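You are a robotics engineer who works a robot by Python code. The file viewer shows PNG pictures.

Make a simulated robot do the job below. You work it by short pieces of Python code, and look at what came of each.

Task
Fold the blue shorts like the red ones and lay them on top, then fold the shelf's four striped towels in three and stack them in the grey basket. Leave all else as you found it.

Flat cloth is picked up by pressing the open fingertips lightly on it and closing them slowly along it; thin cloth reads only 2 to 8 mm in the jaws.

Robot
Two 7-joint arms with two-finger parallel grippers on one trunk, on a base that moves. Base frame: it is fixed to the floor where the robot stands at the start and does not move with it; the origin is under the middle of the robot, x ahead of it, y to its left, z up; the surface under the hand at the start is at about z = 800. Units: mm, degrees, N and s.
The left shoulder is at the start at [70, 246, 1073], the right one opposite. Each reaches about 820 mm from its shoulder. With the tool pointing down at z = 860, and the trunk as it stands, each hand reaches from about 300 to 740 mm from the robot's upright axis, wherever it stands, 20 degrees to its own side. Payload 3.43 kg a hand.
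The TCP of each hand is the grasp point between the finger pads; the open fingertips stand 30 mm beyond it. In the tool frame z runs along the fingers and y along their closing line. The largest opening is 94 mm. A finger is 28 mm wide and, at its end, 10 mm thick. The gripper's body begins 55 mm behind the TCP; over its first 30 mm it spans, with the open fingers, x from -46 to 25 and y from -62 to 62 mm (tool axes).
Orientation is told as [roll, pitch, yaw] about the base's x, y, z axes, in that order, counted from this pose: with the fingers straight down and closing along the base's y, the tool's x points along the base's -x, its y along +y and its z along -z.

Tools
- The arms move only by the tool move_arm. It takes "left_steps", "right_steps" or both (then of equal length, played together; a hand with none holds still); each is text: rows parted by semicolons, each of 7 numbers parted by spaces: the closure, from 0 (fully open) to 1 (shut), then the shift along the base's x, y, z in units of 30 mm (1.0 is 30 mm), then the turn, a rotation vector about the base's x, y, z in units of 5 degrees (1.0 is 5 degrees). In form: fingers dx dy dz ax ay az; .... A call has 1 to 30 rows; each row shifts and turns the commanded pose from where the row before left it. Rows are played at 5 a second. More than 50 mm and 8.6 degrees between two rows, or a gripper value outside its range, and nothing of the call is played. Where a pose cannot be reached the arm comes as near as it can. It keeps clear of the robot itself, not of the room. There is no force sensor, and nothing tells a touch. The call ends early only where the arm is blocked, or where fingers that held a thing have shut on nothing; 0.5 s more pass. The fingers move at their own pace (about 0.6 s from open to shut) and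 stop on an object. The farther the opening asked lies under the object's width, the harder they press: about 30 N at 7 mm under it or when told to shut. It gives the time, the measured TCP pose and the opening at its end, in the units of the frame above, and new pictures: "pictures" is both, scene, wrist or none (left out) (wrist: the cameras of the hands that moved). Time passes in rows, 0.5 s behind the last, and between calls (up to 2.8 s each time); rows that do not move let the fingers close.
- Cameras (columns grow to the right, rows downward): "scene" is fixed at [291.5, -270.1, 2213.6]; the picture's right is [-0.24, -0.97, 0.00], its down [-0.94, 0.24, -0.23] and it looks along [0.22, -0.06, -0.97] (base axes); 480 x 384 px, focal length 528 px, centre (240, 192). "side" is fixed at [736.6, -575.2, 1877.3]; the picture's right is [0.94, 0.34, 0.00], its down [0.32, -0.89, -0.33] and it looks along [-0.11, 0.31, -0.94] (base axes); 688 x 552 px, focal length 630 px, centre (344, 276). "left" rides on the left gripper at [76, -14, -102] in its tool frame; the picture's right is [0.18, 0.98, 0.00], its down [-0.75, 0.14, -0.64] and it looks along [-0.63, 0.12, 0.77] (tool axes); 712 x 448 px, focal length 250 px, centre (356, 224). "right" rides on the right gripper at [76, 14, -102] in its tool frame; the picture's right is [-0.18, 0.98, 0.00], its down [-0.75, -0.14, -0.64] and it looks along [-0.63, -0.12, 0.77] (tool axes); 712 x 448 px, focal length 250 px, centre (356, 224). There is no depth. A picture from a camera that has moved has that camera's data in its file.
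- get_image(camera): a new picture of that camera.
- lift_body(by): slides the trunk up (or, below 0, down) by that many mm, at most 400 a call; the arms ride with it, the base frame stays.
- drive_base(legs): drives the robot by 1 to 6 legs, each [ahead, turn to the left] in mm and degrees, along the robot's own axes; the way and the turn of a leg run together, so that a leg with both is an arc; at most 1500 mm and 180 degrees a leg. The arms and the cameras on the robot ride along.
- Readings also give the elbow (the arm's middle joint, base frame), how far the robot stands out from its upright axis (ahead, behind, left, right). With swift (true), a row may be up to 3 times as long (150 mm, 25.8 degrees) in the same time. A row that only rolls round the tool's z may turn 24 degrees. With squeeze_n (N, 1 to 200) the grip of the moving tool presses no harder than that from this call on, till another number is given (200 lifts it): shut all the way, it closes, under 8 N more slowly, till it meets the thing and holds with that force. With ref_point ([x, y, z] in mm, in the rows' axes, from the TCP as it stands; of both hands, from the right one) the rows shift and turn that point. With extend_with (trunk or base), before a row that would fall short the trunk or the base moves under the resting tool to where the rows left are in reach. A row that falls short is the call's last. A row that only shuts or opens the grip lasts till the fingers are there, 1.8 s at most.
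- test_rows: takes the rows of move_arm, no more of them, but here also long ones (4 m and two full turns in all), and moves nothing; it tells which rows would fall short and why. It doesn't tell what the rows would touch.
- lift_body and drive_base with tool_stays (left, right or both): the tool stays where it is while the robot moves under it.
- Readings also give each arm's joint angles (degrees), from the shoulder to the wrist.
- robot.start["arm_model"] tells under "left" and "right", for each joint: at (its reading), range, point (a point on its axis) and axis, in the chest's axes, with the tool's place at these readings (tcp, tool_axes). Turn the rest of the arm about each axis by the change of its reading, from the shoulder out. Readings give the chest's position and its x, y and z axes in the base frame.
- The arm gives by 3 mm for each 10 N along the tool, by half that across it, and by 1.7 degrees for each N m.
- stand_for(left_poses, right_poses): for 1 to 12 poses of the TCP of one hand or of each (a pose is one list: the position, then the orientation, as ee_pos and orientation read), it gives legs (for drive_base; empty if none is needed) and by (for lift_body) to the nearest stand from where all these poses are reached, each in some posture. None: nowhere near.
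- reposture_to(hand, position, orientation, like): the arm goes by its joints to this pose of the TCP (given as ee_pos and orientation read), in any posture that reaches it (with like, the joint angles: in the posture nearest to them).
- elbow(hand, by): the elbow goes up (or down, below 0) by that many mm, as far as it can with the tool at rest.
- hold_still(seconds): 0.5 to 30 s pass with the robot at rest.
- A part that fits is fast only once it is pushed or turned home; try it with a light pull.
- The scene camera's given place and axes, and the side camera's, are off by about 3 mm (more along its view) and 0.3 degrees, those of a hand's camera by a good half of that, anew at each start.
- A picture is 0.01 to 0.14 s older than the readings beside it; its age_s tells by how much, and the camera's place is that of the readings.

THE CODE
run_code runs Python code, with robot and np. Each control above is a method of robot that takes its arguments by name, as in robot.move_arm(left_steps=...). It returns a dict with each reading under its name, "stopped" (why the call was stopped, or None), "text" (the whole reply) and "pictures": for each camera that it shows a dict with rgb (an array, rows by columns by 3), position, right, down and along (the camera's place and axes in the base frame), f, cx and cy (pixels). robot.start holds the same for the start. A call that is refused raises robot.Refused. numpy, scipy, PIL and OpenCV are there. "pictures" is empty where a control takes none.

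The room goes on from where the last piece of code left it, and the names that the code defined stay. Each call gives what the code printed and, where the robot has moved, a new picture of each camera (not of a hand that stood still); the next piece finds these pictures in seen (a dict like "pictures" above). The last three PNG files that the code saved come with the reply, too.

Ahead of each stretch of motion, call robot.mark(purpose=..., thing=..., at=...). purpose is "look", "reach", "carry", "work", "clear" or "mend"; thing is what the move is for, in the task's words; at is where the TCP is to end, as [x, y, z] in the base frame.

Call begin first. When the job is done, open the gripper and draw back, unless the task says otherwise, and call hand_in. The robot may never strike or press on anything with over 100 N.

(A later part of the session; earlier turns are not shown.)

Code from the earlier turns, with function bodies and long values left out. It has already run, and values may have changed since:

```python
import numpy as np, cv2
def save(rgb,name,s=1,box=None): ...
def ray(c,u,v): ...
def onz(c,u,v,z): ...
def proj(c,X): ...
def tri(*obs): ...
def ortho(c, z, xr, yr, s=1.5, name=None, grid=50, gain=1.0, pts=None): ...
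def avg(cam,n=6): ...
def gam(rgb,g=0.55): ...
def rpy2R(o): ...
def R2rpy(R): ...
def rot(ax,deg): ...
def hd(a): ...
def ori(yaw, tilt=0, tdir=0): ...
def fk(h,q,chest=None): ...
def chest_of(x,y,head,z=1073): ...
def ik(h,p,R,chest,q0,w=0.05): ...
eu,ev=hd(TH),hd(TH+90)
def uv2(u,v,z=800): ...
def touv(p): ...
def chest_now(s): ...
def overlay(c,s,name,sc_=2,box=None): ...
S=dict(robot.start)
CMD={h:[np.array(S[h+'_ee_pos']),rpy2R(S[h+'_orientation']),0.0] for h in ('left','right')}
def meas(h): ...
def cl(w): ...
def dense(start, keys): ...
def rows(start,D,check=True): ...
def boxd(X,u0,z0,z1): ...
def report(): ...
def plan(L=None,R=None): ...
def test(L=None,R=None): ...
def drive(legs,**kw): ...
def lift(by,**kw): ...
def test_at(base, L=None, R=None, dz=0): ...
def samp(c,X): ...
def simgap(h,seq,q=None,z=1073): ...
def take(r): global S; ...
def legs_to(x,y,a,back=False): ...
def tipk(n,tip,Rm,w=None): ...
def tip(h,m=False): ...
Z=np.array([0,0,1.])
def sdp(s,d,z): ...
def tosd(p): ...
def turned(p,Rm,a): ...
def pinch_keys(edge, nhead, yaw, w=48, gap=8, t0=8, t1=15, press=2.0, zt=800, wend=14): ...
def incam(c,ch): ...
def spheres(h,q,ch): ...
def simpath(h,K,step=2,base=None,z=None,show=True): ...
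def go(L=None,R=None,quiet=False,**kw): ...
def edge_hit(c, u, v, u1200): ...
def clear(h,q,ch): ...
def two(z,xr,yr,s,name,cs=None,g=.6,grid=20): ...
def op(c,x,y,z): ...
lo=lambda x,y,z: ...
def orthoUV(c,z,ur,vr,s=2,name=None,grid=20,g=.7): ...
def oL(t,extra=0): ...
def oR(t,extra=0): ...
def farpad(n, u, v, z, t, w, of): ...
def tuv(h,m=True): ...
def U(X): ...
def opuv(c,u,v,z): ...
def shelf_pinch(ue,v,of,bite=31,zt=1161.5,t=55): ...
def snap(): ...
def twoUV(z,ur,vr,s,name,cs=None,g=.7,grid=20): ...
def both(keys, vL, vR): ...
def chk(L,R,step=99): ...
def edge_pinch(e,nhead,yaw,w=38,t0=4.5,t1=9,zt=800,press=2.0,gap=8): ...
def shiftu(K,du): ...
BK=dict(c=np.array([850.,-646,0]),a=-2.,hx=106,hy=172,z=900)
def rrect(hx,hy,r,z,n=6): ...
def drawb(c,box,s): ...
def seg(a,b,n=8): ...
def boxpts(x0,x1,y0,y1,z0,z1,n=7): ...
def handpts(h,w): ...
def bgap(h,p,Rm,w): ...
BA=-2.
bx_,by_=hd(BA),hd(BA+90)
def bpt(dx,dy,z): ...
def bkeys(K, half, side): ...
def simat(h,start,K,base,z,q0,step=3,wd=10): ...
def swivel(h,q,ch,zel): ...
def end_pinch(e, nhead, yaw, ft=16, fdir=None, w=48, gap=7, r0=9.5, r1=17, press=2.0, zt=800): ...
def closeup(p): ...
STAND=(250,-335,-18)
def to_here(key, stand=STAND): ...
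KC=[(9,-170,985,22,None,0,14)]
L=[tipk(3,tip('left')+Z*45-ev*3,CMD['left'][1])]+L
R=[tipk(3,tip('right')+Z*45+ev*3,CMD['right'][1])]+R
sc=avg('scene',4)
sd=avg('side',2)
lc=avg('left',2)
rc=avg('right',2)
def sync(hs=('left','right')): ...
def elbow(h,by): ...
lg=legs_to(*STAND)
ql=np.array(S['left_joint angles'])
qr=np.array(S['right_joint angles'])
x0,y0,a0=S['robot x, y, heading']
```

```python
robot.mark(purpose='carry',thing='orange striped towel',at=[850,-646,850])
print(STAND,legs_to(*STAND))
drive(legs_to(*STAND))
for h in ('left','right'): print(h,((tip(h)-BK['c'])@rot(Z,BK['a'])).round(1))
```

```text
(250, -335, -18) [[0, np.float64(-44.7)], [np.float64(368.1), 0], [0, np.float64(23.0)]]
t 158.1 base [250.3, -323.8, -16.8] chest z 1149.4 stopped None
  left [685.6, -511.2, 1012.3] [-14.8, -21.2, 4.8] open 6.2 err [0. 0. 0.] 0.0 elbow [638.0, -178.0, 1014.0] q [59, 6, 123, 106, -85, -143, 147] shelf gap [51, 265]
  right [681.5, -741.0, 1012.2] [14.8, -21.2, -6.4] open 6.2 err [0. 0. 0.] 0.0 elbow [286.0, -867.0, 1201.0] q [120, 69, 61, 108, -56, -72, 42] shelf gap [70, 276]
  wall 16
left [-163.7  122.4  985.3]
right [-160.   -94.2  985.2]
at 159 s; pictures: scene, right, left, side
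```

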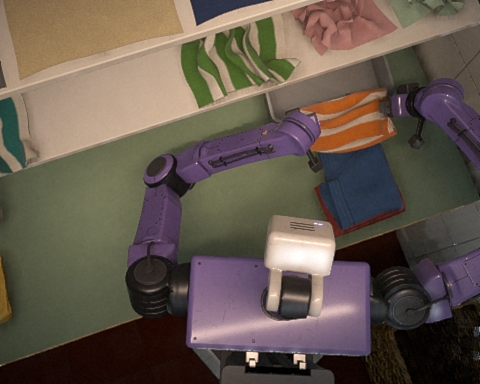

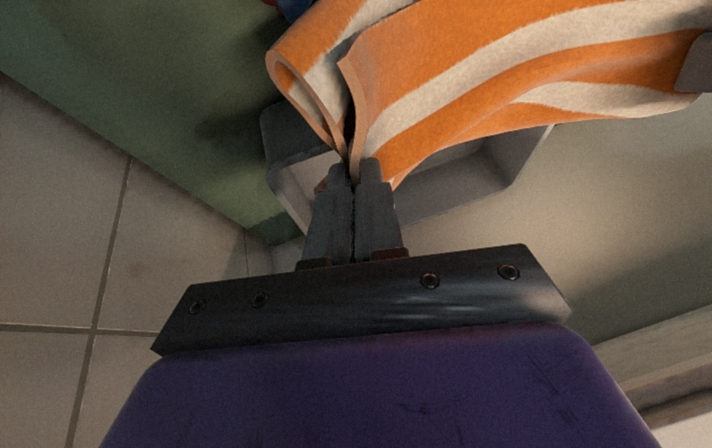

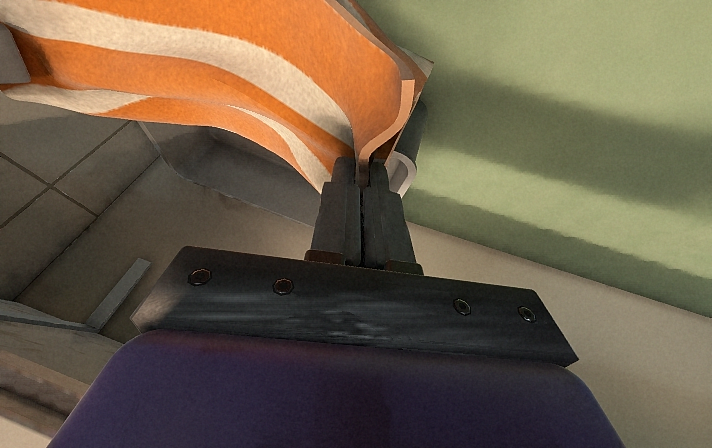

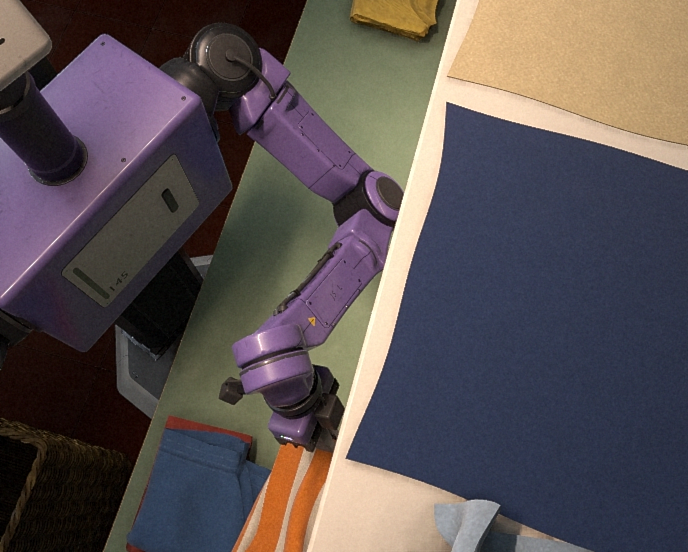

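```python
half=108
K1=[(3,-80,980,42,None,0,14)]
K2=[(3,-12,975,52,None,0,14),(3,-6,915,44,None,2,12),(3,-6,868,30,None,4,6),(3,-6,832,15,None,6,0)]
base=S['robot x, y, heading'];zc=S['chest position'][2]
for h,sd in (('left',1),('right',-1)):
    simat(h,CMD[h],bkeys(K1+K2,half,sd),base,zc,S[h+'_joint angles'],step=1)
print(test(bkeys(K1+K2,half,1),bkeys(K1+K2,half,-1))['text'])
```

```text
1 [ 716. -523.  984.] err 0 reach 433 elbow [ 619. -231. 1014.] shelf 45 basket 85 [59, 6, 121, 104, -95, -139, 141]
  2 [ 749. -530.  982.] err 0 reach 443 elbow [ 623. -228. 1020.] shelf 38 basket 71 [61, 6, 118, 101, -107, -130, 135]
  3 [ 780. -535.  980.] err 0 reach 455 elbow [ 628. -226. 1028.] shelf 32 basket 69 [63, 8, 114, 98, -117, -122, 130]
  4 [ 806. -536.  979.] err 0 reach 466 elbow [ 632. -223. 1034.] shelf 27 basket 78 [64, 8, 112, 95, -123, -116, 127]
  5 [ 831. -537.  977.] err 0 reach 479 elbow [ 635. -222. 1040.] shelf 26 basket 79 [66, 9, 110, 92, -127, -111, 125]
  6 [ 848. -538.  975.] err 0 reach 487 elbow [ 636. -222. 1043.] shelf 22 basket 76 [67, 9, 108, 89, -131, -107, 124]
  7 [ 851. -537.  959.] err 0 reach 493 elbow [ 636. -222. 1041.] shelf 20 basket 64 [66, 9, 108, 87, -130, -105, 122]
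  8 [ 852. -536.  936.] err 0 reach 499 elbow [ 634. -220. 1036.] shelf 26 basket 50 [65, 9, 107, 86, -130, -102, 120]
  9 [ 854. -536.  915.] err 0 reach 507 elbow [ 632. -220. 1032.] shelf 32 basket 41 [64, 9, 107, 83, -129, -100, 118]
  10 [ 854. -535.  898.] err 0 reach 518 elbow [ 630. -226. 1032.] shelf 33 basket 36 [64, 8, 108, 80, -125, -99, 115]
  11 [ 854. -535.  883.] err 0 reach 531 elbow [ 627. -233. 1032.] shelf 33 basket 30 [64, 6, 109, 75, -121, -100, 111]
  12 [ 854. -534.  868.] err 0 reach 545 elbow [ 624. -243. 1033.] shelf 37 basket 23 [64, 4, 110, 70, -117, -100, 107]
  13 [ 854. -533.  853.] err 0 reach 564 elbow [ 619. -258. 1037.] shelf 40 basket 17 [65, 1, 111, 63, -112, -101, 103]
  14 [ 854. -532.  840.] err 0 reach 584 elbow [ 612. -276. 1043.] shelf 46 basket 11 [66, -3, 113, 54, -108, -102, 98]
  15 [ 854. -532.  832.] err 0 reach 597 elbow [ 606. -290. 1049.] shelf 50 basket 8 [67, -6, 114, 47, -106, -103, 94]
left [250.3, -323.8, -16.8] 1149.4 least shelf, basket, -err [20.  8. -0.]
  1 [ 712. -739.  984.] err 0 reach 419 elbow [ 215. -884. 1198.] shelf 65 basket 84 [118, 69, 62, 107, -60, -65, 40]
  2 [ 743. -746.  982.] err 0 reach 423 elbow [ 220. -885. 1193.] shelf 57 basket 71 [115, 68, 62, 106, -69, -53, 39]
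  3 [ 772. -751.  980.] err 0 reach 430 elbow [ 230. -884. 1190.] shelf 50 basket 69 [112, 66, 62, 105, -78, -43, 41]
  4 [ 798. -752.  979.] err 0 reach 444 elbow [ 247. -882. 1190.] shelf 41 basket 78 [110, 63, 62, 101, -83, -37, 42]
  5 [ 823. -753.  977.] err 0 reach 458 elbow [ 265. -878. 1188.] shelf 35 basket 78 [108, 60, 62, 97, -88, -32, 43]
  6 [ 840. -754.  975.] err 0 reach 467 elbow [ 277. -876. 1185.] shelf 38 basket 76 [106, 57, 63, 95, -93, -27, 46]
  7 [ 843. -754.  959.] err 0 reach 477 elbow [ 287. -873. 1183.] shelf 47 basket 64 [105, 55, 63, 92, -89, -29, 42]
  8 [ 845. -755.  936.] err 0 reach 487 elbow [ 297. -870. 1178.] shelf 49 basket 50 [102, 54, 63, 89, -86, -29, 39]
  9 [ 846. -756.  915.] err 0 reach 497 elbow [ 308. -866. 1172.] shelf 51 basket 41 [100, 51, 63, 86, -82, -31, 36]
  10 [ 847. -756.  898.] err 0 reach 508 elbow [ 321. -861. 1170.] shelf 47 basket 36 [99, 49, 63, 83, -78, -35, 33]
  11 [ 846. -757.  883.] err 0 reach 521 elbow [ 336. -853. 1168.] shelf 42 basket 30 [98, 45, 63, 79, -73, -41, 31]
  12 [ 846. -758.  868.] err 0 reach 534 elbow [ 352. -844. 1165.] shelf 40 basket 23 [97, 42, 63, 74, -69, -46, 30]
  13 [ 846. -758.  853.] err 0 reach 551 elbow [ 372. -831. 1161.] shelf 41 basket 17 [96, 37, 63, 68, -65, -53, 29]
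  14 [ 846. -759.  840.] err 0 reach 570 elbow [ 393. -814. 1154.] shelf 41 basket 11 [94, 32, 63, 60, -60, -61, 28]
  15 [ 846. -760.  832.] err 0 reach 581 elbow [ 406. -801. 1148.] shelf 41 basket 8 [93, 28, 63, 55, -58, -65, 28]
right [250.3, -323.8, -16.8] 1149.4 least shelf, basket, -err [35.  8. -0.]
test 15 rows: every row is in reach
every row is in reach
at 159 s; pictures: scene, side
```

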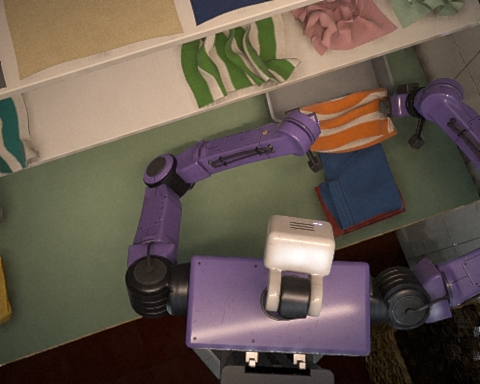

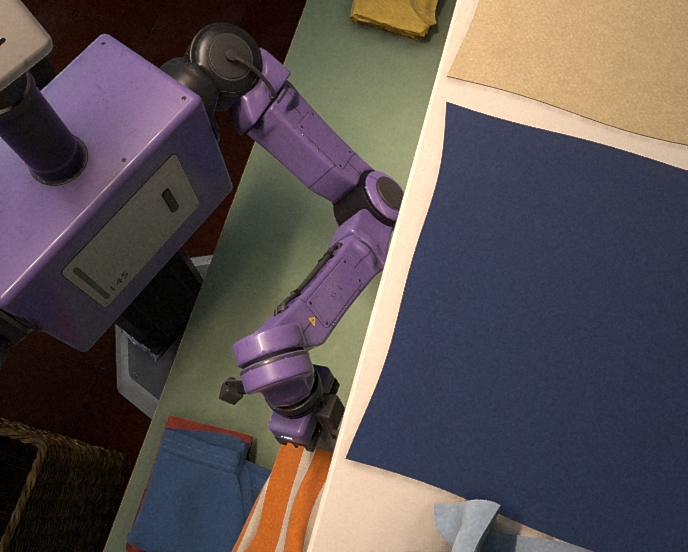

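```python
K1=[(3,-80,978,44,None,0,14)]
go(bkeys(K1,half,1),bkeys(K1,half,-1))
K2=[(3,-12,972,55,None,0,14),(3,-6,915,46,None,2,12),(3,-6,868,30,None,4,6),(3,-6,832,15,None,6,0)]
for h,sd in (('left',1),('right',-1)):
    simat(h,CMD[h],bkeys(K2,half,sd),S['robot x, y, heading'],S['chest position'][2],S[h+'_joint angles'],step=2)
```

```text
Traceback (most recent call last):
  File "code91", line 2, in <module>
    go(bkeys(K1,half,1),bkeys(K1,half,-1))
    ~~^^^^^^^^^^^^^^^^^^^^^^^^^^^^^^^^^^^^
  File "code33", line 4, in go
    for h in D: rows(CMD[h],D[h])
                ~~~~^^^^^^^^^^^^^
  File "code8", line 27, in rows
    if check: assert np.linalg.norm(d)<=49.8 and np.linalg.norm(a)<=8.55,('row too long',len(out),np.linalg.norm(d),np.linalg.norm(a))
                     ^^^^^^^^^^^^^^^^^^^^^^^^^^^^^^^^^^^^^^^^^^^^^^^^^^^
AssertionError: ('row too long', 1, np.float64(33.62676115694926), np.float64(9.5525062762592))
at 159 s; pictures: none, as the robot has not moved
```

```python
K1=[(4,-80,978,44,None,0,14)]
go(bkeys(K1,half,1),bkeys(K1,half,-1))
K2=[(3,-12,972,55,None,0,14),(3,-6,915,46,None,2,12),(3,-6,868,30,None,4,6),(3,-6,832,15,None,6,0)]
for h,sd in (('left',1),('right',-1)):
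    simat(h,CMD[h],bkeys(K2,half,sd),S['robot x, y, heading'],S['chest position'][2],S[h+'_joint angles'],step=2)
```

```text
t 160.4 base [250.3, -323.8, -16.9] chest z 1149.7 stopped None
  left [759.7, -529.1, 999.0] [-19.2, -42.3, 11.1] open 6.2 err [0.5 0.2 0.1] 0.1 elbow [645.0, -173.0, 1025.0] q [62, 8, 113, 100, -119, -122, 131] shelf gap [38, 312]
  right [751.3, -755.6, 999.4] [19.0, -42.3, -14.8] open 6.2 err [0.  0.  0.5] 0.3 elbow [298.0, -867.0, 1189.0] q [113, 67, 60, 106, -83, -40, 43] shelf gap [55, 321]
  wall 4
  2 [ 827. -537.  975.] err 0 reach 475 elbow [ 634. -222. 1038.] shelf 35 basket 76 [65, 9, 109, 93, -129, -112, 127]
  4 [ 851. -537.  956.] err 0 reach 491 elbow [ 636. -221. 1040.] shelf 32 basket 62 [66, 9, 106, 88, -133, -105, 124]
  6 [ 854. -536.  915.] err 0 reach 504 elbow [ 633. -220. 1033.] shelf 40 basket 41 [65, 9, 106, 84, -131, -100, 120]
  8 [ 854. -535.  883.] err 0 reach 529 elbow [ 628. -233. 1033.] shelf 35 basket 29 [65, 7, 108, 76, -121, -99, 112]
  10 [ 854. -533.  853.] err 0 reach 564 elbow [ 620. -257. 1038.] shelf 40 basket 17 [65, 1, 111, 63, -112, -101, 103]
  12 [ 854. -532.  832.] err 0 reach 596 elbow [ 607. -290. 1050.] shelf 50 basket 8 [67, -6, 114, 47, -105, -102, 94]
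left [250.3, -323.8, -16.9] 1149.7 least shelf, basket, -err [32.  8. -0.]
  2 [ 819. -753.  975.] err 0 reach 451 elbow [ 259. -880. 1187.] shelf 44 basket 76 [108, 61, 61, 99, -93, -29, 47]
  4 [ 843. -754.  956.] err 0 reach 472 elbow [ 283. -874. 1179.] shelf 55 basket 62 [104, 56, 63, 94, -97, -25, 48]
  6 [ 846. -756.  915.] err 0 reach 493 elbow [ 304. -868. 1171.] shelf 59 basket 41 [100, 52, 62, 87, -87, -28, 39]
  8 [ 846. -757.  883.] err 0 reach 520 elbow [ 335. -854. 1167.] shelf 44 basket 29 [98, 46, 63, 79, -75, -40, 32]
  10 [ 846. -758.  853.] err 0 reach 552 elbow [ 372. -830. 1160.] shelf 40 basket 17 [95, 37, 63, 68, -65, -54, 29]
  12 [ 846. -760.  832.] err 0 reach 582 elbow [ 406. -801. 1147.] shelf 42 basket 8 [92, 28, 64, 55, -58, -66, 28]
right [250.3, -323.8, -16.9] 1149.7 least shelf, basket, -err [40.  8. -0.]
at 161 s; pictures: scene, right, left, side
```

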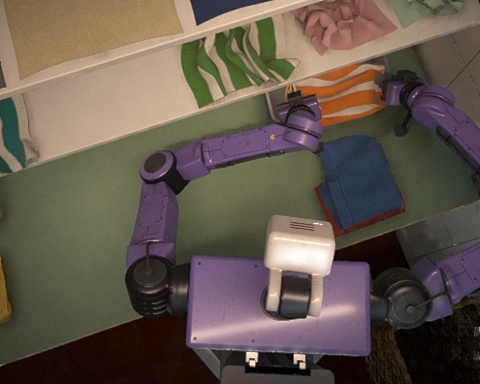

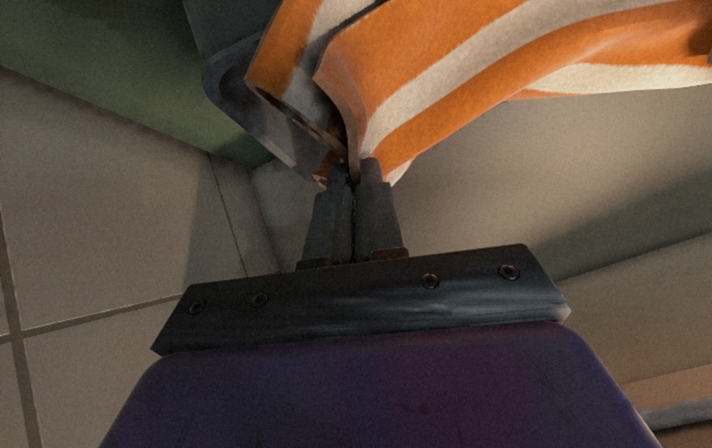

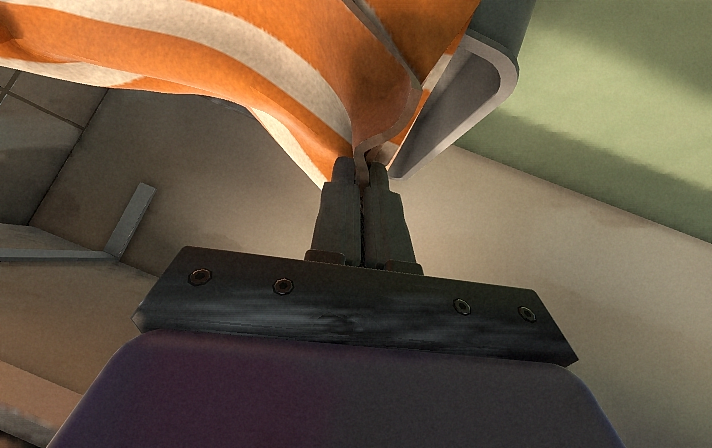

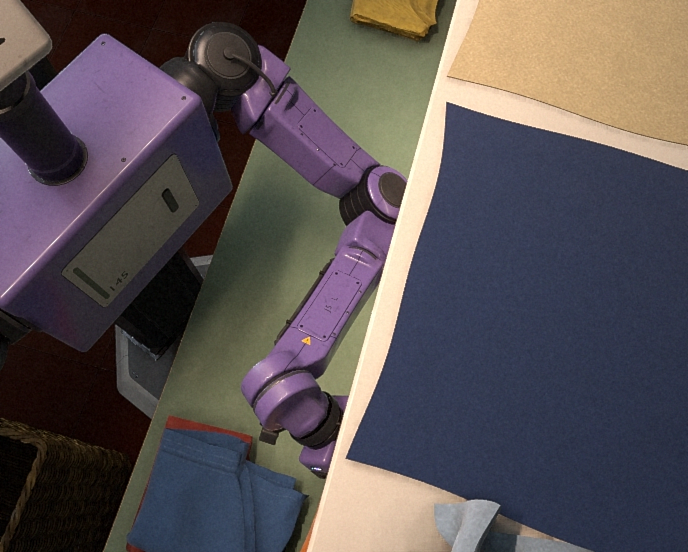

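```python
cl_=avg('left',3);cr_=avg('right',3)
drawb(cl_,(100,0,600,260),2).save('a.png');drawb(cr_,(100,0,600,260),2).save('b.png')
```

```text
at 161 s; pictures: a.png, b.png
```

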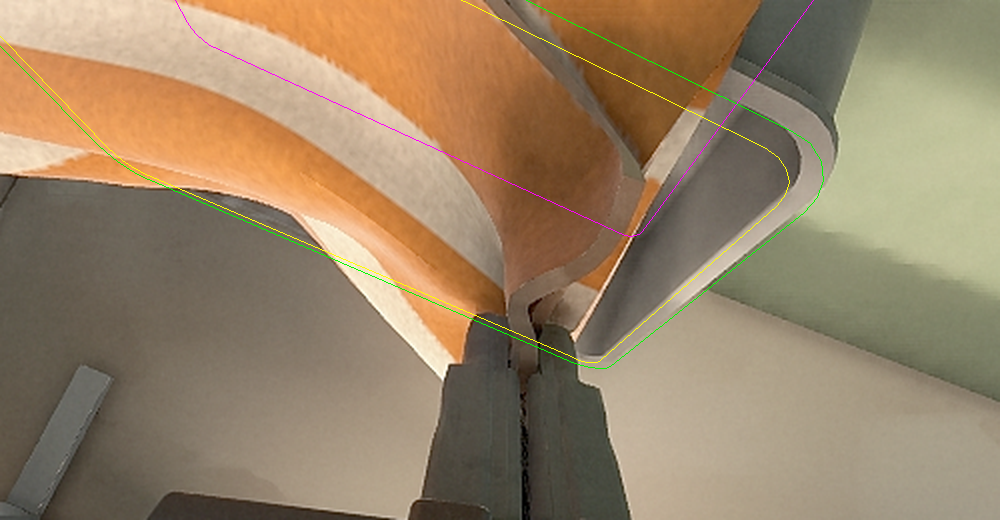

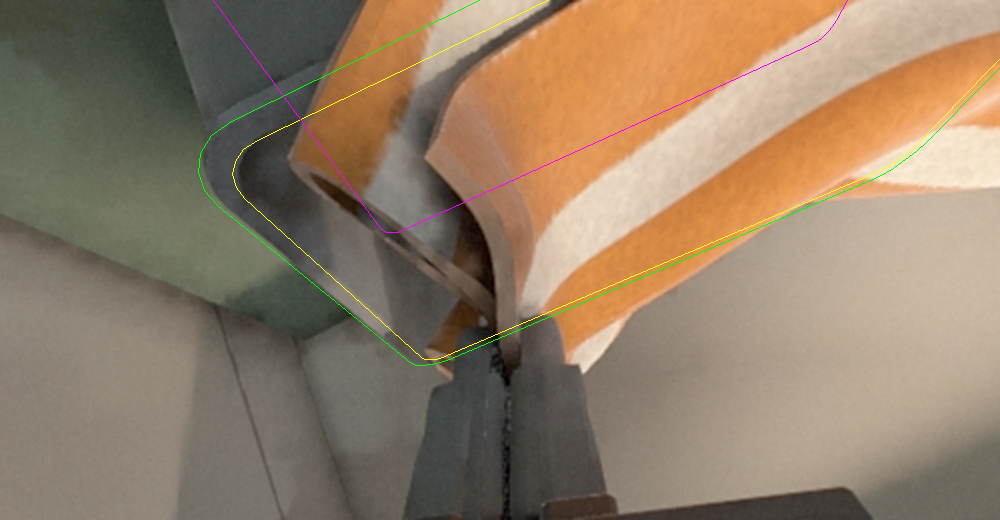

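```python
def inb(c,px,z): 
    X=np.array(onz(c,px[0],px[1],z)) if True else None
    return ((X-BK['c'])@rot(Z,BK['a'])).round(1)
PL=[(735,68),(800,98),(836,135),(810,207),(706,290),(612,368),(738,92),(790,125),(803,160),(700,272),(595,355)]
PR=[(323,62),(225,108),(197,165),(215,215),(330,300),(405,360),(300,112),(240,140),(236,180),(330,280)]
for z in (895,900,905,910):
    print(z,'L',[inb(cl_,(100+a/2,b/2),z)[:2].tolist() for a,b in PL])
    print(z,'R',[inb(cr_,(100+a/2,b/2),z)[:2].tolist() for a,b in PR])
print(cl_['position'],cr_['position'],BK)
```

```text
895 L [[-117.7, 131.4], [-118.3, 149.8], [-113.8, 164.4], [-89.3, 176.7], [-25.0, 176.7], [107.3, 178.6], [-112.5, 135.7], [-110.7, 152.8], [-103.0, 163.1], [-35.1, 168.0], [97.5, 162.2]]
895 R [[-113.2, -123.8], [-113.7, -152.5], [-102.4, -170.8], [-83.5, -180.3], [-9.7, -178.2], [94.8, -178.3], [-103.3, -136.6], [-103.6, -155.7], [-92.1, -165.8], [-24.3, -170.3]]
900 L [[-122.0, 130.4], [-122.5, 148.1], [-118.2, 162.1], [-94.7, 173.9], [-32.9, 173.9], [94.1, 175.7], [-116.9, 134.5], [-115.2, 150.9], [-107.8, 160.8], [-42.6, 165.6], [84.8, 160.0]]
900 R [[-117.5, -123.0], [-118.0, -150.7], [-107.2, -168.2], [-89.0, -177.3], [-18.1, -175.4], [82.4, -175.5], [-108.0, -135.4], [-108.3, -153.7], [-97.3, -163.4], [-32.2, -167.7]]
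905 L [[-126.2, 129.3], [-126.8, 146.3], [-122.6, 159.7], [-100.0, 171.0], [-40.8, 171.0], [81.0, 172.8], [-121.4, 133.3], [-119.7, 149.1], [-112.6, 158.5], [-50.1, 163.1], [72.1, 157.7]]
905 R [[-121.9, -122.3], [-122.4, -148.8], [-112.0, -165.6], [-94.5, -174.4], [-26.5, -172.6], [69.9, -172.6], [-112.8, -134.1], [-113.1, -151.7], [-102.5, -161.0], [-40.0, -165.2]]
910 L [[-130.5, 128.3], [-131.0, 144.5], [-127.1, 157.4], [-105.4, 168.2], [-48.7, 168.2], [67.9, 169.9], [-125.9, 132.1], [-124.3, 147.2], [-117.5, 156.2], [-57.6, 160.6], [59.4, 155.5]]
910 R [[-126.3, -121.6], [-126.7, -147.0], [-116.8, -163.1], [-100.0, -171.5], [-34.9, -169.7], [57.5, -169.8], [-117.6, -132.9], [-117.8, -149.8], [-107.7, -158.7], [-47.8, -162.7]]
[ 633.8 -533.4 1022.1] [ 626.8 -743.  1023.7] {'c': array([ 856., -646.,    0.]), 'a': -2.0, 'hx': 114, 'hy': 174, 'z': 900}
at 161 s; pictures: none, as the robot has not moved
```

```python
BK['c']=BK['c']-5*bx_
K2=[(3,-6,972,55,None,0,14),(3,-3,915,46,None,1,12)]
go(bkeys(K2,half,1),bkeys(K2,half,-1))
cl_=avg('left',3);cr_=avg('right',3)
drawb(cl_,(0,0,712,300),2).save('a.png');drawb(cr_,(0,0,712,300),2).save('b.png')
```

```text
t 162.5 base [250.3, -323.8, -16.9] chest z 1150.3 stopped None
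  left [830.8, -531.1, 935.3] [-17.2, -44.6, 10.3] open 6.0 err [ 0.4  0.6 -0.1] 0.2 elbow [650.0, -167.0, 1033.0] q [65, 10, 105, 85, -130, -100, 120] shelf gap [41, 369]
  right [822.2, -757.5, 935.3] [16.8, -44.7, -14.0] open 6.2 err [-0.3  0.7 -0.1] 0.2 elbow [374.9, -843.0, 1178.0] q [102, 52, 60, 89, -89, -27, 41] shelf gap [59, 367]
  wall 4
at 163 s; pictures: scene, right, left, side, a.png, b.png
```

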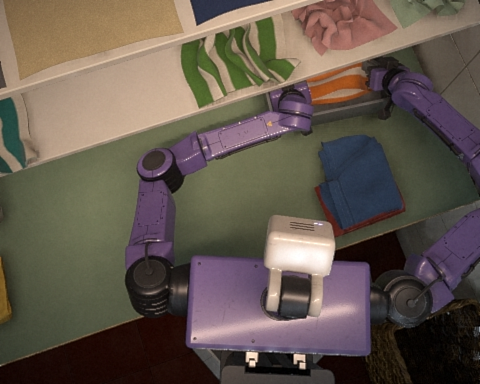

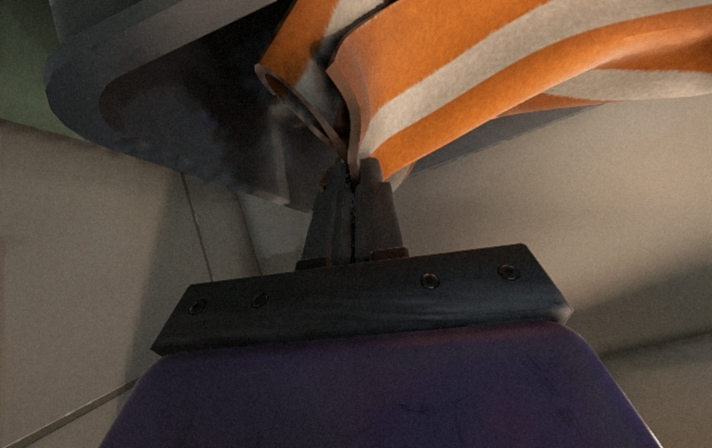

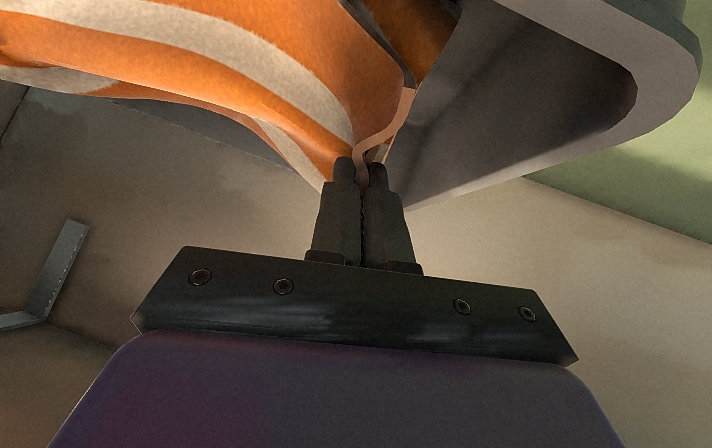

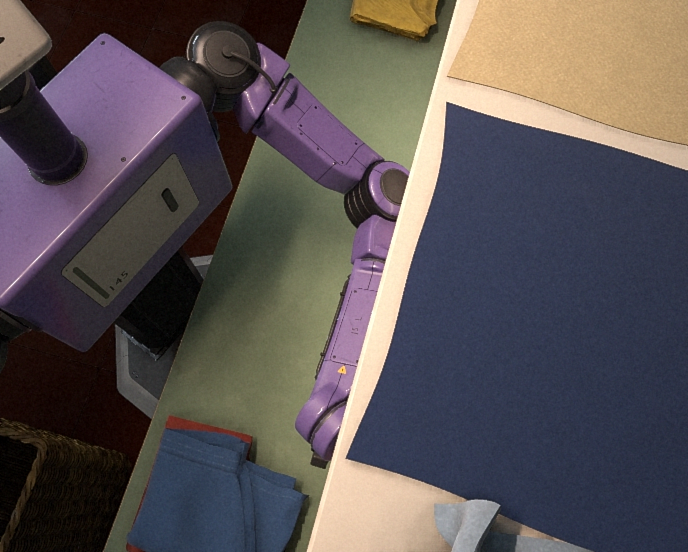

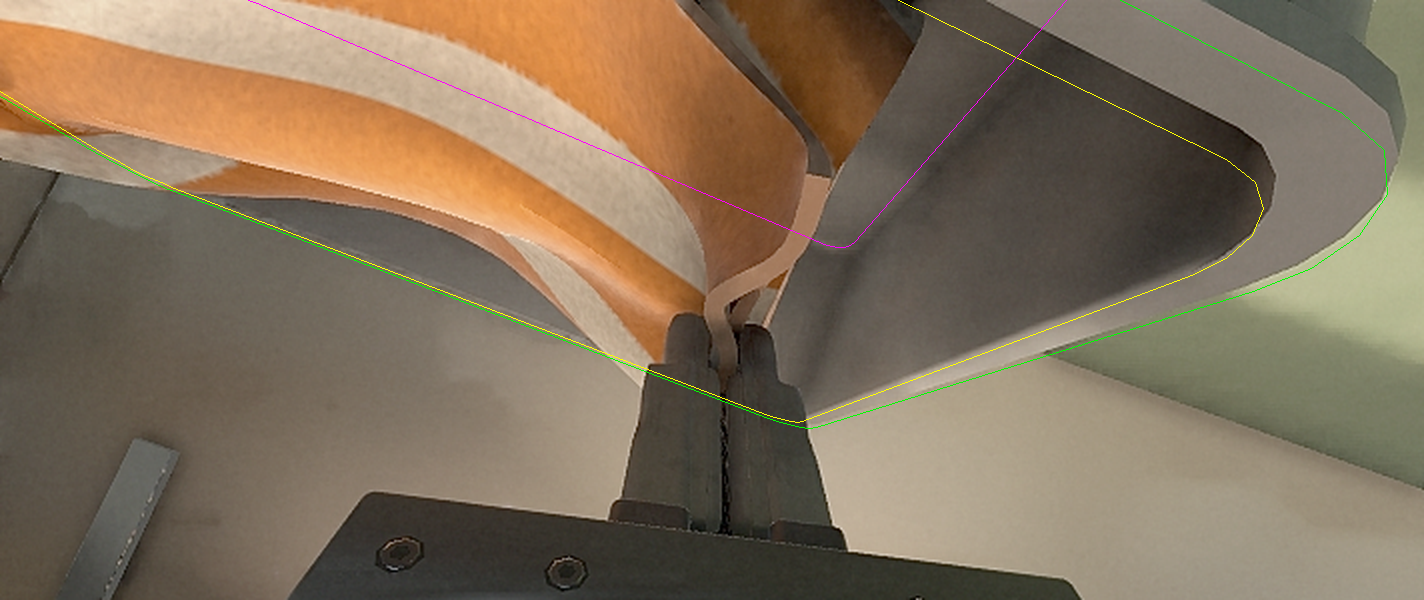

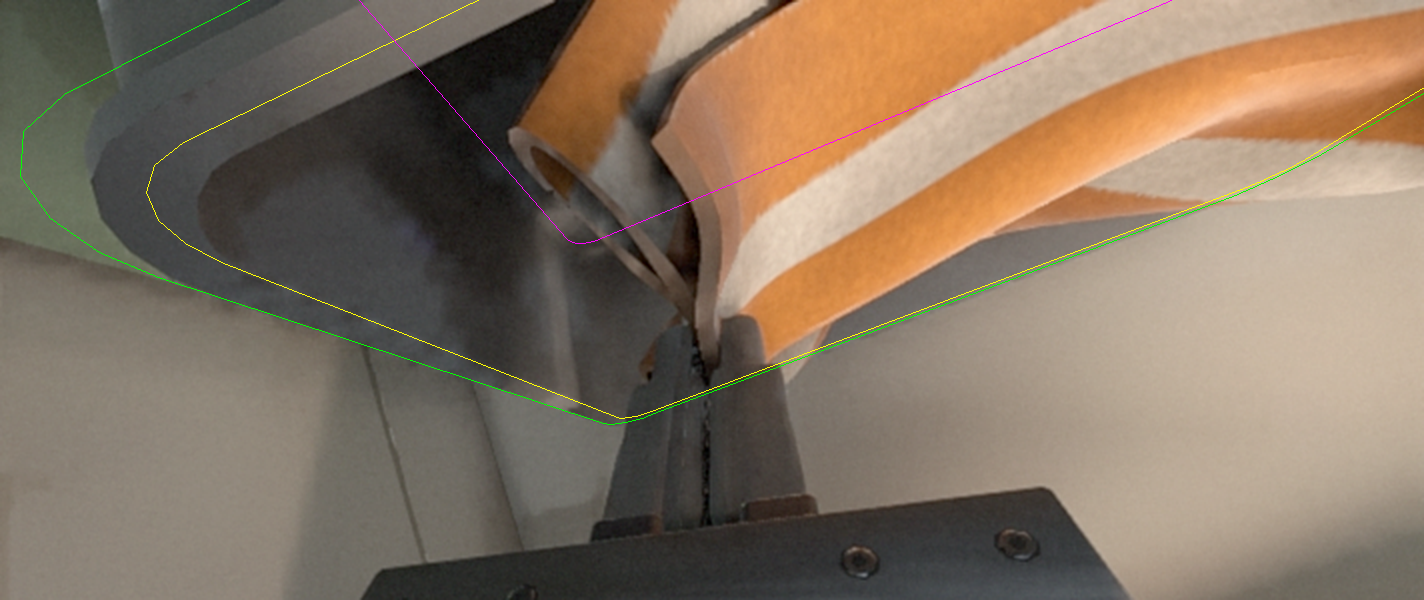

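```python
from scipy.optimize import least_squares
obs=[(cl_,[(1170,0),(1340,85),(1385,125),(1392,180),(1350,245),(1240,295),(1050,352),(820,420),(230,205),(590,345)],0),
(cl_,[(1000,0),(1100,55),(1240,125),(1270,160),(1275,200),(1255,240),(1000,335)],1),
(cr_,[(370,0),(170,100),(110,140),(92,180),(115,240),(180,287),(360,348),(545,408),(830,335),(1190,205)],0),
(cr_,[(550,0),(400,75),(250,145),(205,180),(200,220),(225,255),(400,335)],1)]
def sdr(X,hx,hy,r):
    q=np.abs(X)-[hx-r,hy-r];return np.hypot(*np.maximum(q,0))+min(q.max(),0)-r
def res(p):
    cx,cy,a,hx,hy,r,z,w=p;o=[]
    for c,P,inner in obs:
        for a_,b_ in P:
            X=onz(c,a_/2,b_/2,z);d=np.linalg.norm(X-c['position'])
            o.append((sdr(((X-[cx,cy,0])@rot(Z,a))[:2],hx,hy,r)+inner*w)*(100/d)**1.5)
    return np.r_[o,(z-900)/2,(hx-114)/4]
f=least_squares(res,[851,-646,-2,114,174,22,900,8]);print(f.x.round(1),f.fun.round(1))
```

```text
[ 8.496e+02 -6.448e+02 -6.000e-01  1.097e+02  1.780e+02  2.860e+01
  8.969e+02  7.800e+00] [-1.5 -1.3 -0.3  0.5  1.6  0.9 -0.4 -1.2 -0.   1.9  2.   0.8  0.1 -0.3
 -0.1  0.7 -2.9 -0.5  0.3  0.4  0.4  0.3  0.3  0.7  1.4 -2.4  1.1 -0.5
 -0.3  0.5 -0.2 -0.9 -1.3 -0.1 -1.6 -1.1]
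at 163 s; pictures: none, as the robot has not moved
```

```python
print(BA,bx_,by_)
BK.update(c=np.array([849.6,-644.8,0.]),a=-0.6,hx=110,hy=177,z=898);BA=BK['a'];bx_=hd(BA);by_=hd(BA+90)
for h in ('left','right'): print(h,((tip(h)-BK['c'])@rot(Z,BK['a'])).round(1))
K3=[(3,0,868,30,None,3,6),(4,0,828,15,None,8,0)]
for h,sd in (('left',1),('right',-1)):
    simat(h,CMD[h],bkeys(K3,half,sd),S['robot x, y, heading'],S['chest position'][2],S[h+'_joint angles'],step=1,wd=25)
```

```text
-2.0 [ 0.99939083 -0.0348995   0.        ] [0.0348995  0.99939083 0.        ]
left [  1.1 108.  915. ]
right [  -4.2 -109.9  915. ]
  1 [ 852. -536.  904.] err 0 reach 512 elbow [ 631. -225. 1034.] shelf 37 basket 34 [65, 8, 106, 81, -127, -100, 118]
  2 [ 851. -535.  885.] err 0 reach 528 elbow [ 628. -234. 1034.] shelf 34 basket 29 [65, 6, 108, 76, -121, -100, 114]
  3 [ 851. -534.  868.] err 0 reach 544 elbow [ 624. -244. 1035.] shelf 37 basket 25 [65, 4, 109, 71, -116, -101, 109]
  4 [ 851. -532.  856.] err 0 reach 558 elbow [ 621. -254. 1037.] shelf 40 basket 19 [65, 2, 110, 65, -113, -102, 106]
  5 [ 851. -531.  844.] err 0 reach 573 elbow [ 616. -266. 1040.] shelf 45 basket 14 [65, -1, 112, 59, -109, -102, 102]
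  6 [ 851. -530.  834.] err 0 reach 586 elbow [ 611. -278. 1044.] shelf 50 basket 9 [66, -3, 113, 53, -107, -103, 99]
  7 [ 851. -529.  828.] err 0 reach 594 elbow [ 608. -286. 1047.] shelf 54 basket 6 [66, -5, 113, 48, -106, -103, 97]
left [250.3, -323.8, -16.9] 1150.3 least shelf, basket, -err [34.  6. -0.]
  1 [ 845. -755.  904.] err 0 reach 501 elbow [ 316. -863. 1175.] shelf 53 basket 34 [101, 49, 61, 85, -81, -31, 35]
  2 [ 847. -755.  885.] err 0 reach 520 elbow [ 335. -853. 1170.] shelf 43 basket 29 [99, 45, 62, 79, -73, -39, 30]
  3 [ 848. -756.  868.] err 0 reach 538 elbow [ 355. -842. 1165.] shelf 40 basket 25 [97, 41, 63, 73, -67, -46, 27]
  4 [ 849. -757.  856.] err 0 reach 551 elbow [ 371. -831. 1162.] shelf 41 basket 19 [96, 37, 63, 68, -64, -52, 26]
  5 [ 849. -759.  844.] err 0 reach 566 elbow [ 387. -819. 1156.] shelf 44 basket 14 [94, 33, 63, 62, -61, -57, 26]
  6 [ 848. -760.  834.] err 0 reach 578 elbow [ 401. -806. 1150.] shelf 43 basket 9 [93, 29, 63, 57, -58, -62, 25]
  7 [ 848. -761.  828.] err 0 reach 585 elbow [ 409. -798. 1145.] shelf 45 basket 6 [92, 27, 63, 53, -56, -65, 24]
right [250.3, -323.8, -16.9] 1150.3 least shelf, basket, -err [40.  6. -0.]
at 163 s; pictures: none, as the robot has not moved
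```

```python
K3=[(3,0,868,30,None,3,6),(4,0,834,16,None,8,1)]
go(bkeys(K3,half,1),bkeys(K3,half,-1))
```

```text
t 164.5 base [250.3, -323.8, -16.9] chest z 1149.6 stopped None
  left [841.6, -529.4, 863.4] [-1.6, -15.9, 0.0] open 6.2 err [-1.  -1.2  0.6] 0.6 elbow [635.0, -226.0, 1045.0] q [66, -2, 112, 54, -104, -103, 99] shelf gap [48, 374]
  right [839.7, -759.0, 863.9] [1.4, -16.0, -0.9] open 6.5 err [-0.4  2.2  1.1] 0.4 elbow [469.0, -771.0, 1154.0] q [94, 28, 60, 56, -55, -63, 25] shelf gap [39, 349]
  wall 5
at 164 s; pictures: scene, right, left, side
```

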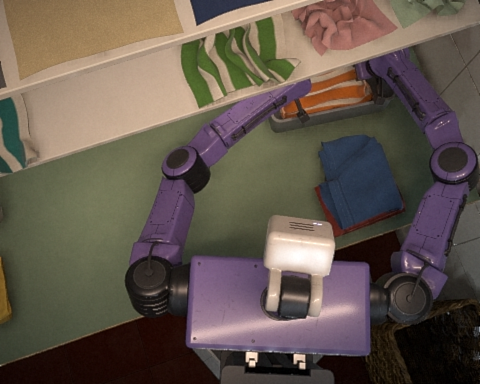

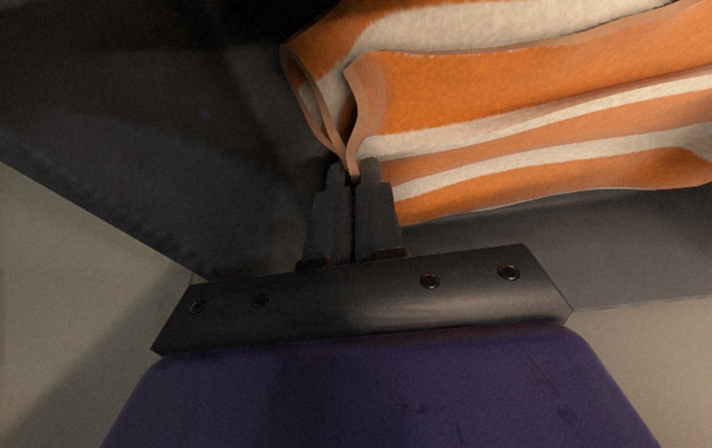

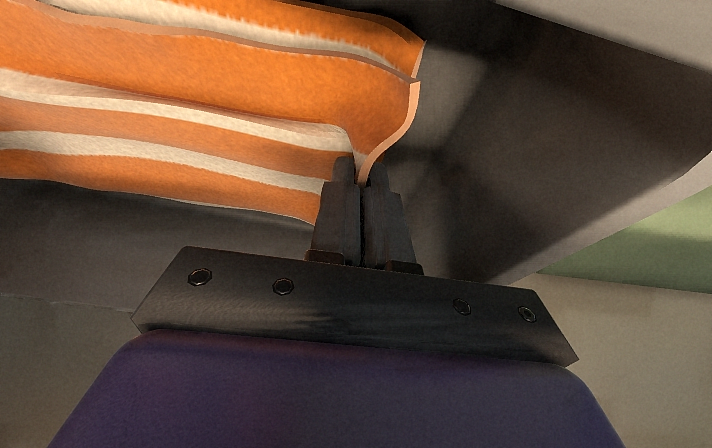

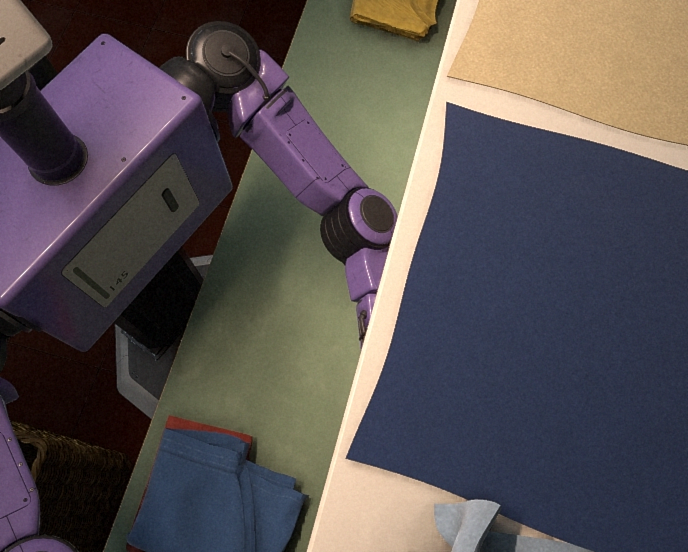

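```python
robot.mark(purpose='clear',thing='orange striped towel',at=[830,-645,935])
K4=[(3,0,831,16,30,6,0),(3,0,868,30,36,6,4),(3,-3,915,46,40,4,8)]
for h,sd in (('left',1),('right',-1)):
    simat(h,CMD[h],bkeys(K4,half,sd),S['robot x, y, heading'],S['chest position'][2],S[h+'_joint angles'],step=0,wd=25)
go(bkeys(K4,half,1),bkeys(K4,half,-1))
cl_=avg('left',3);cr_=avg('right',3)
save(gam(cl_['rgb'],.7),'a.png',2,(0,0,712,300));save(gam(cr_['rgb'],.7),'b.png',2,(0,0,712,300))
```

```text
left [250.3, -323.8, -16.9] 1149.6 least shelf, basket, -err [34.  8. -0.]
right [250.3, -323.8, -16.9] 1149.6 least shelf, basket, -err [39.  8. -0.]
t 166.9 base [250.3, -323.8, -16.9] chest z 1149.3 stopped None
  left [826.2, -529.6, 935.9] [-11.5, -45.4, 7.7] open 40.3 err [-0.   0.   0.3] 0.1 elbow [649.0, -178.0, 1036.0] q [66, 8, 105, 84, -128, -106, 122] shelf gap [42, 367]
  right [824.0, -758.7, 936.1] [11.0, -45.5, -8.6] open 40.8 err [0.2 0.7 0.5] 0.3 elbow [380.0, -839.0, 1186.0] q [105, 50, 56, 89, -92, -27, 43] shelf gap [56, 362]
  wall 5
at 167 s; pictures: scene, right, left, side, a.png, b.png
```

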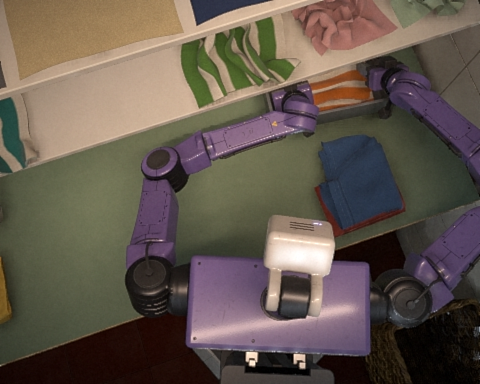

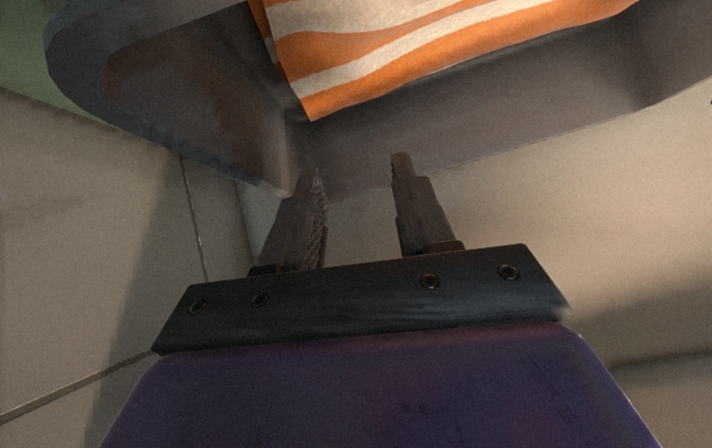

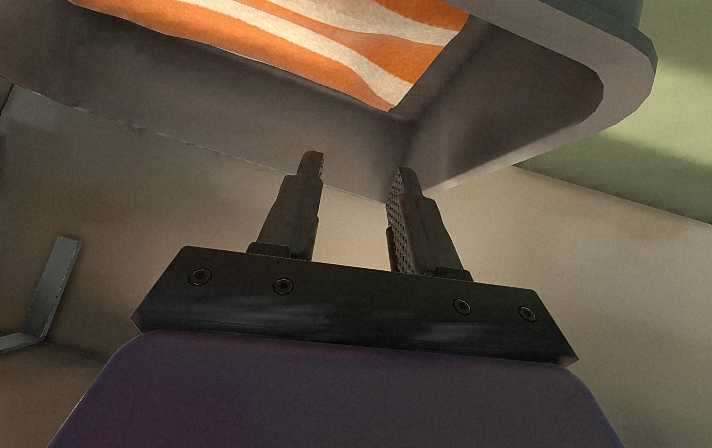

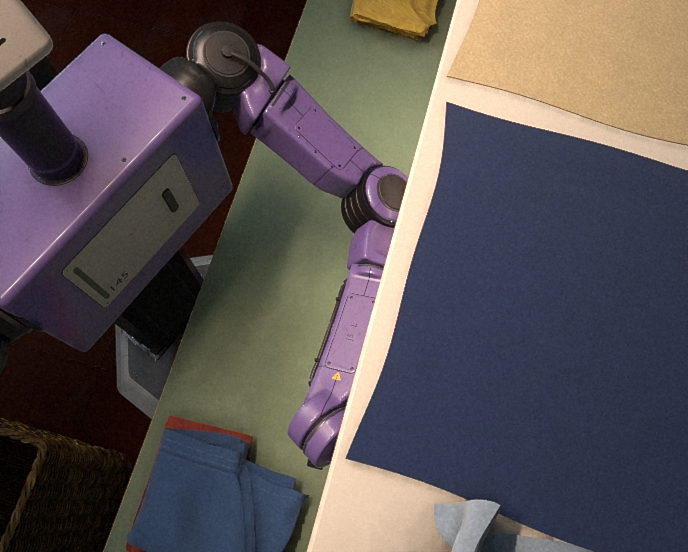

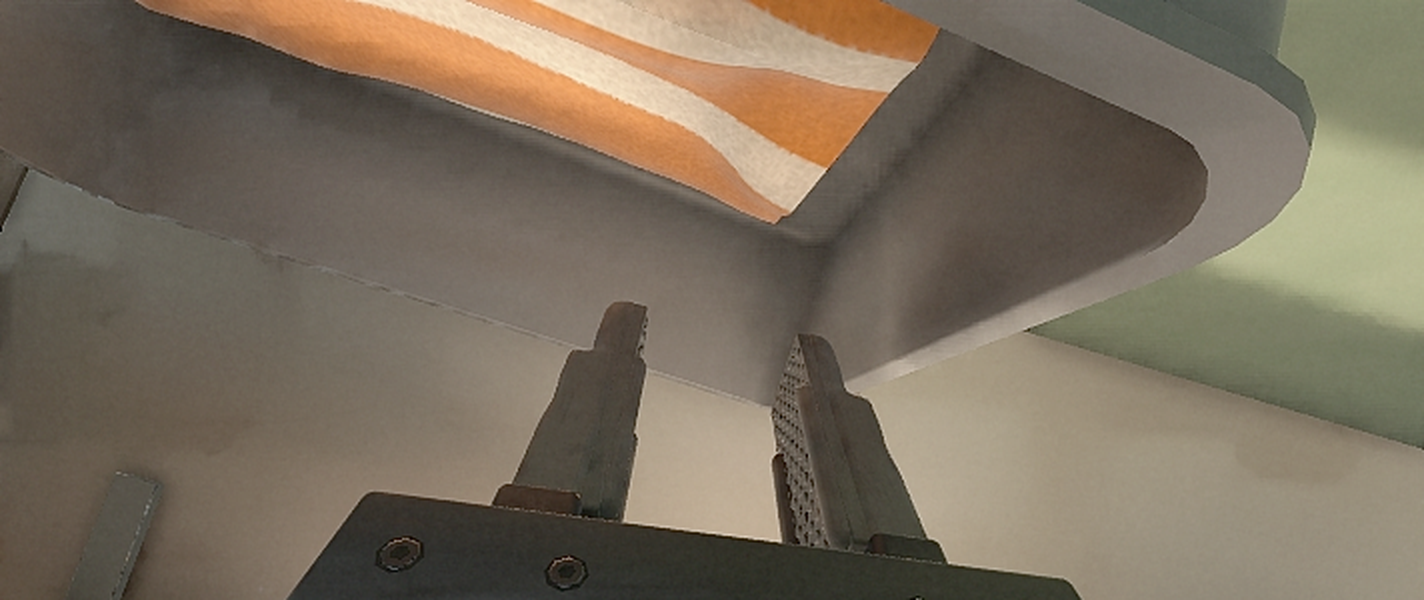

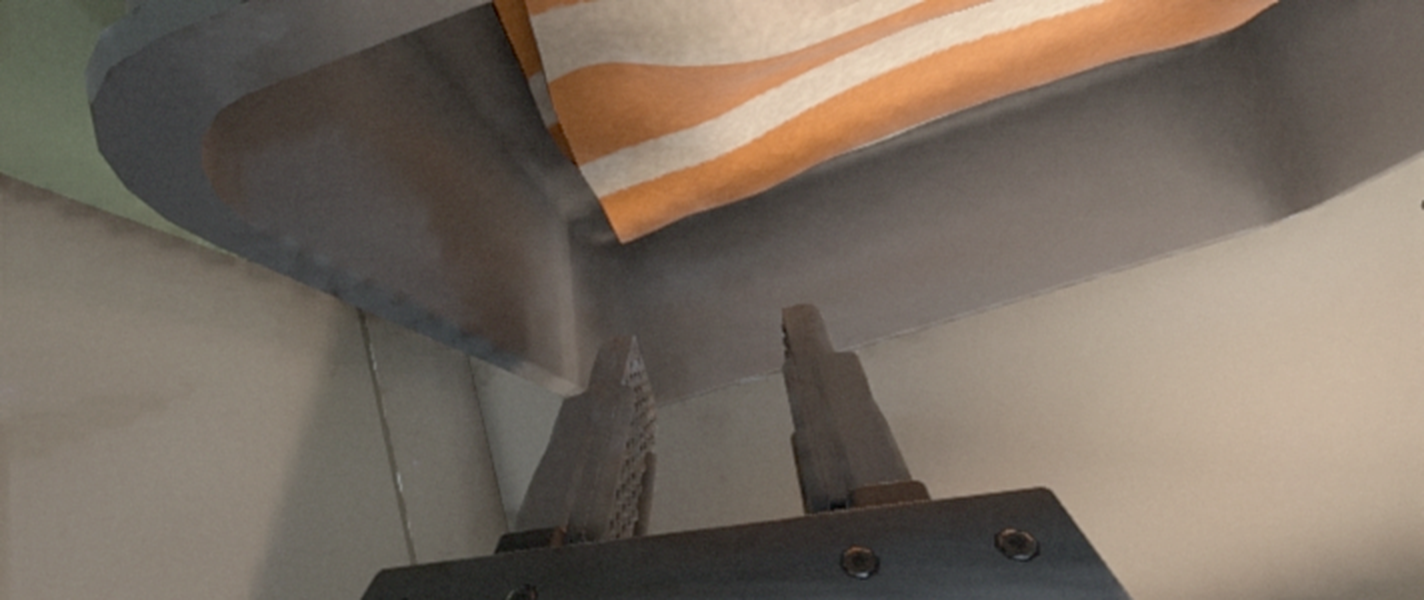

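```python
am=robot.start['arm_model']
for h in ('left','right'):
    print(h,json.dumps(am[h]) if 'json' in globals() else am[h])
```

```text
left {'at': [147.48, 0.57, 7.37, 88.43, 14.08, -69.82, 27.74], 'range': [[-66.0, 170.0], [-23.0, 147.0], [-147.0, 147.0], [2.0, 144.0], [-164.0, 164.0], [-164.0, 164.0], [-172.0, 172.0]], 'point': [[69.8, 177.2, 0.1], [69.8, 246.4, 0.1], [116.5, 247.3, 73.3], [250.3, 245.5, 228.4], [356.6, 232.2, 199.4], [550.3, 203.1, 83.8], [550.3, 203.1, 28.8]], 'axis': [[0.0, -1.0, 0.0001], [-0.8433, 0.0001, 0.5374], [-0.5374, -0.0101, -0.8433], [0.1029, 0.9917, -0.0774], [-0.8515, 0.1281, 0.5085], [-0.404, -0.766, 0.5], [-0.0004, 0.0, 1.0]], 'slides': [False, False, False, False, False, False, False], 'tcp': [550.4, 203.1, -106.2], 'tool_axes': [[-1.0, 0.001, -0.0004], [0.001, 1.0, 0.0], [0.0004, 0.0, -1.0]]}
right {'at': [151.72, 55.79, 39.4, 132.65, -37.73, -88.79, 84.47], 'range': [[-66.0, 170.0], [-23.0, 147.0], [-147.0, 147.0], [2.0, 144.0], [-164.0, 164.0], [-164.0, 164.0], [-172.0, 172.0]], 'point': [[69.8, -177.0, 0.1], [69.8, -246.2, 0.1], [93.0, -318.0, 43.1], [174.5, -475.0, 146.4], [252.8, -397.8, 130.8], [367.2, -210.7, 70.6], [367.5, -210.7, 15.6]], 'axis': [[0.0, -1.0, 0.0001], [0.8808, -0.0001, -0.4736], [0.2663, -0.8269, 0.4953], [-0.2565, 0.4345, 0.8634], [0.503, 0.8228, -0.2647], [0.8646, -0.0802, -0.4961], [0.0046, -0.0012, -1.0]], 'slides': [False, False, False, False, False, False, False], 'tcp': [368.1, -210.9, -119.4], 'tool_axes': [[-1.0, -0.0044, -0.0046], [-0.0044, 1.0, -0.0012], [0.0046, -0.0012, -1.0]]}
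at 167 s; pictures: none, as the robot has not moved
```

```python
sc=avg('scene',8)
save(gam(sc['rgb'],.7),'a.png',7,(160,0,340,125))
save(gam(sc['rgb'],.7),'b.png',7,(0,70,120,190))
```

```text
at 167 s; pictures: a.png, b.png
```

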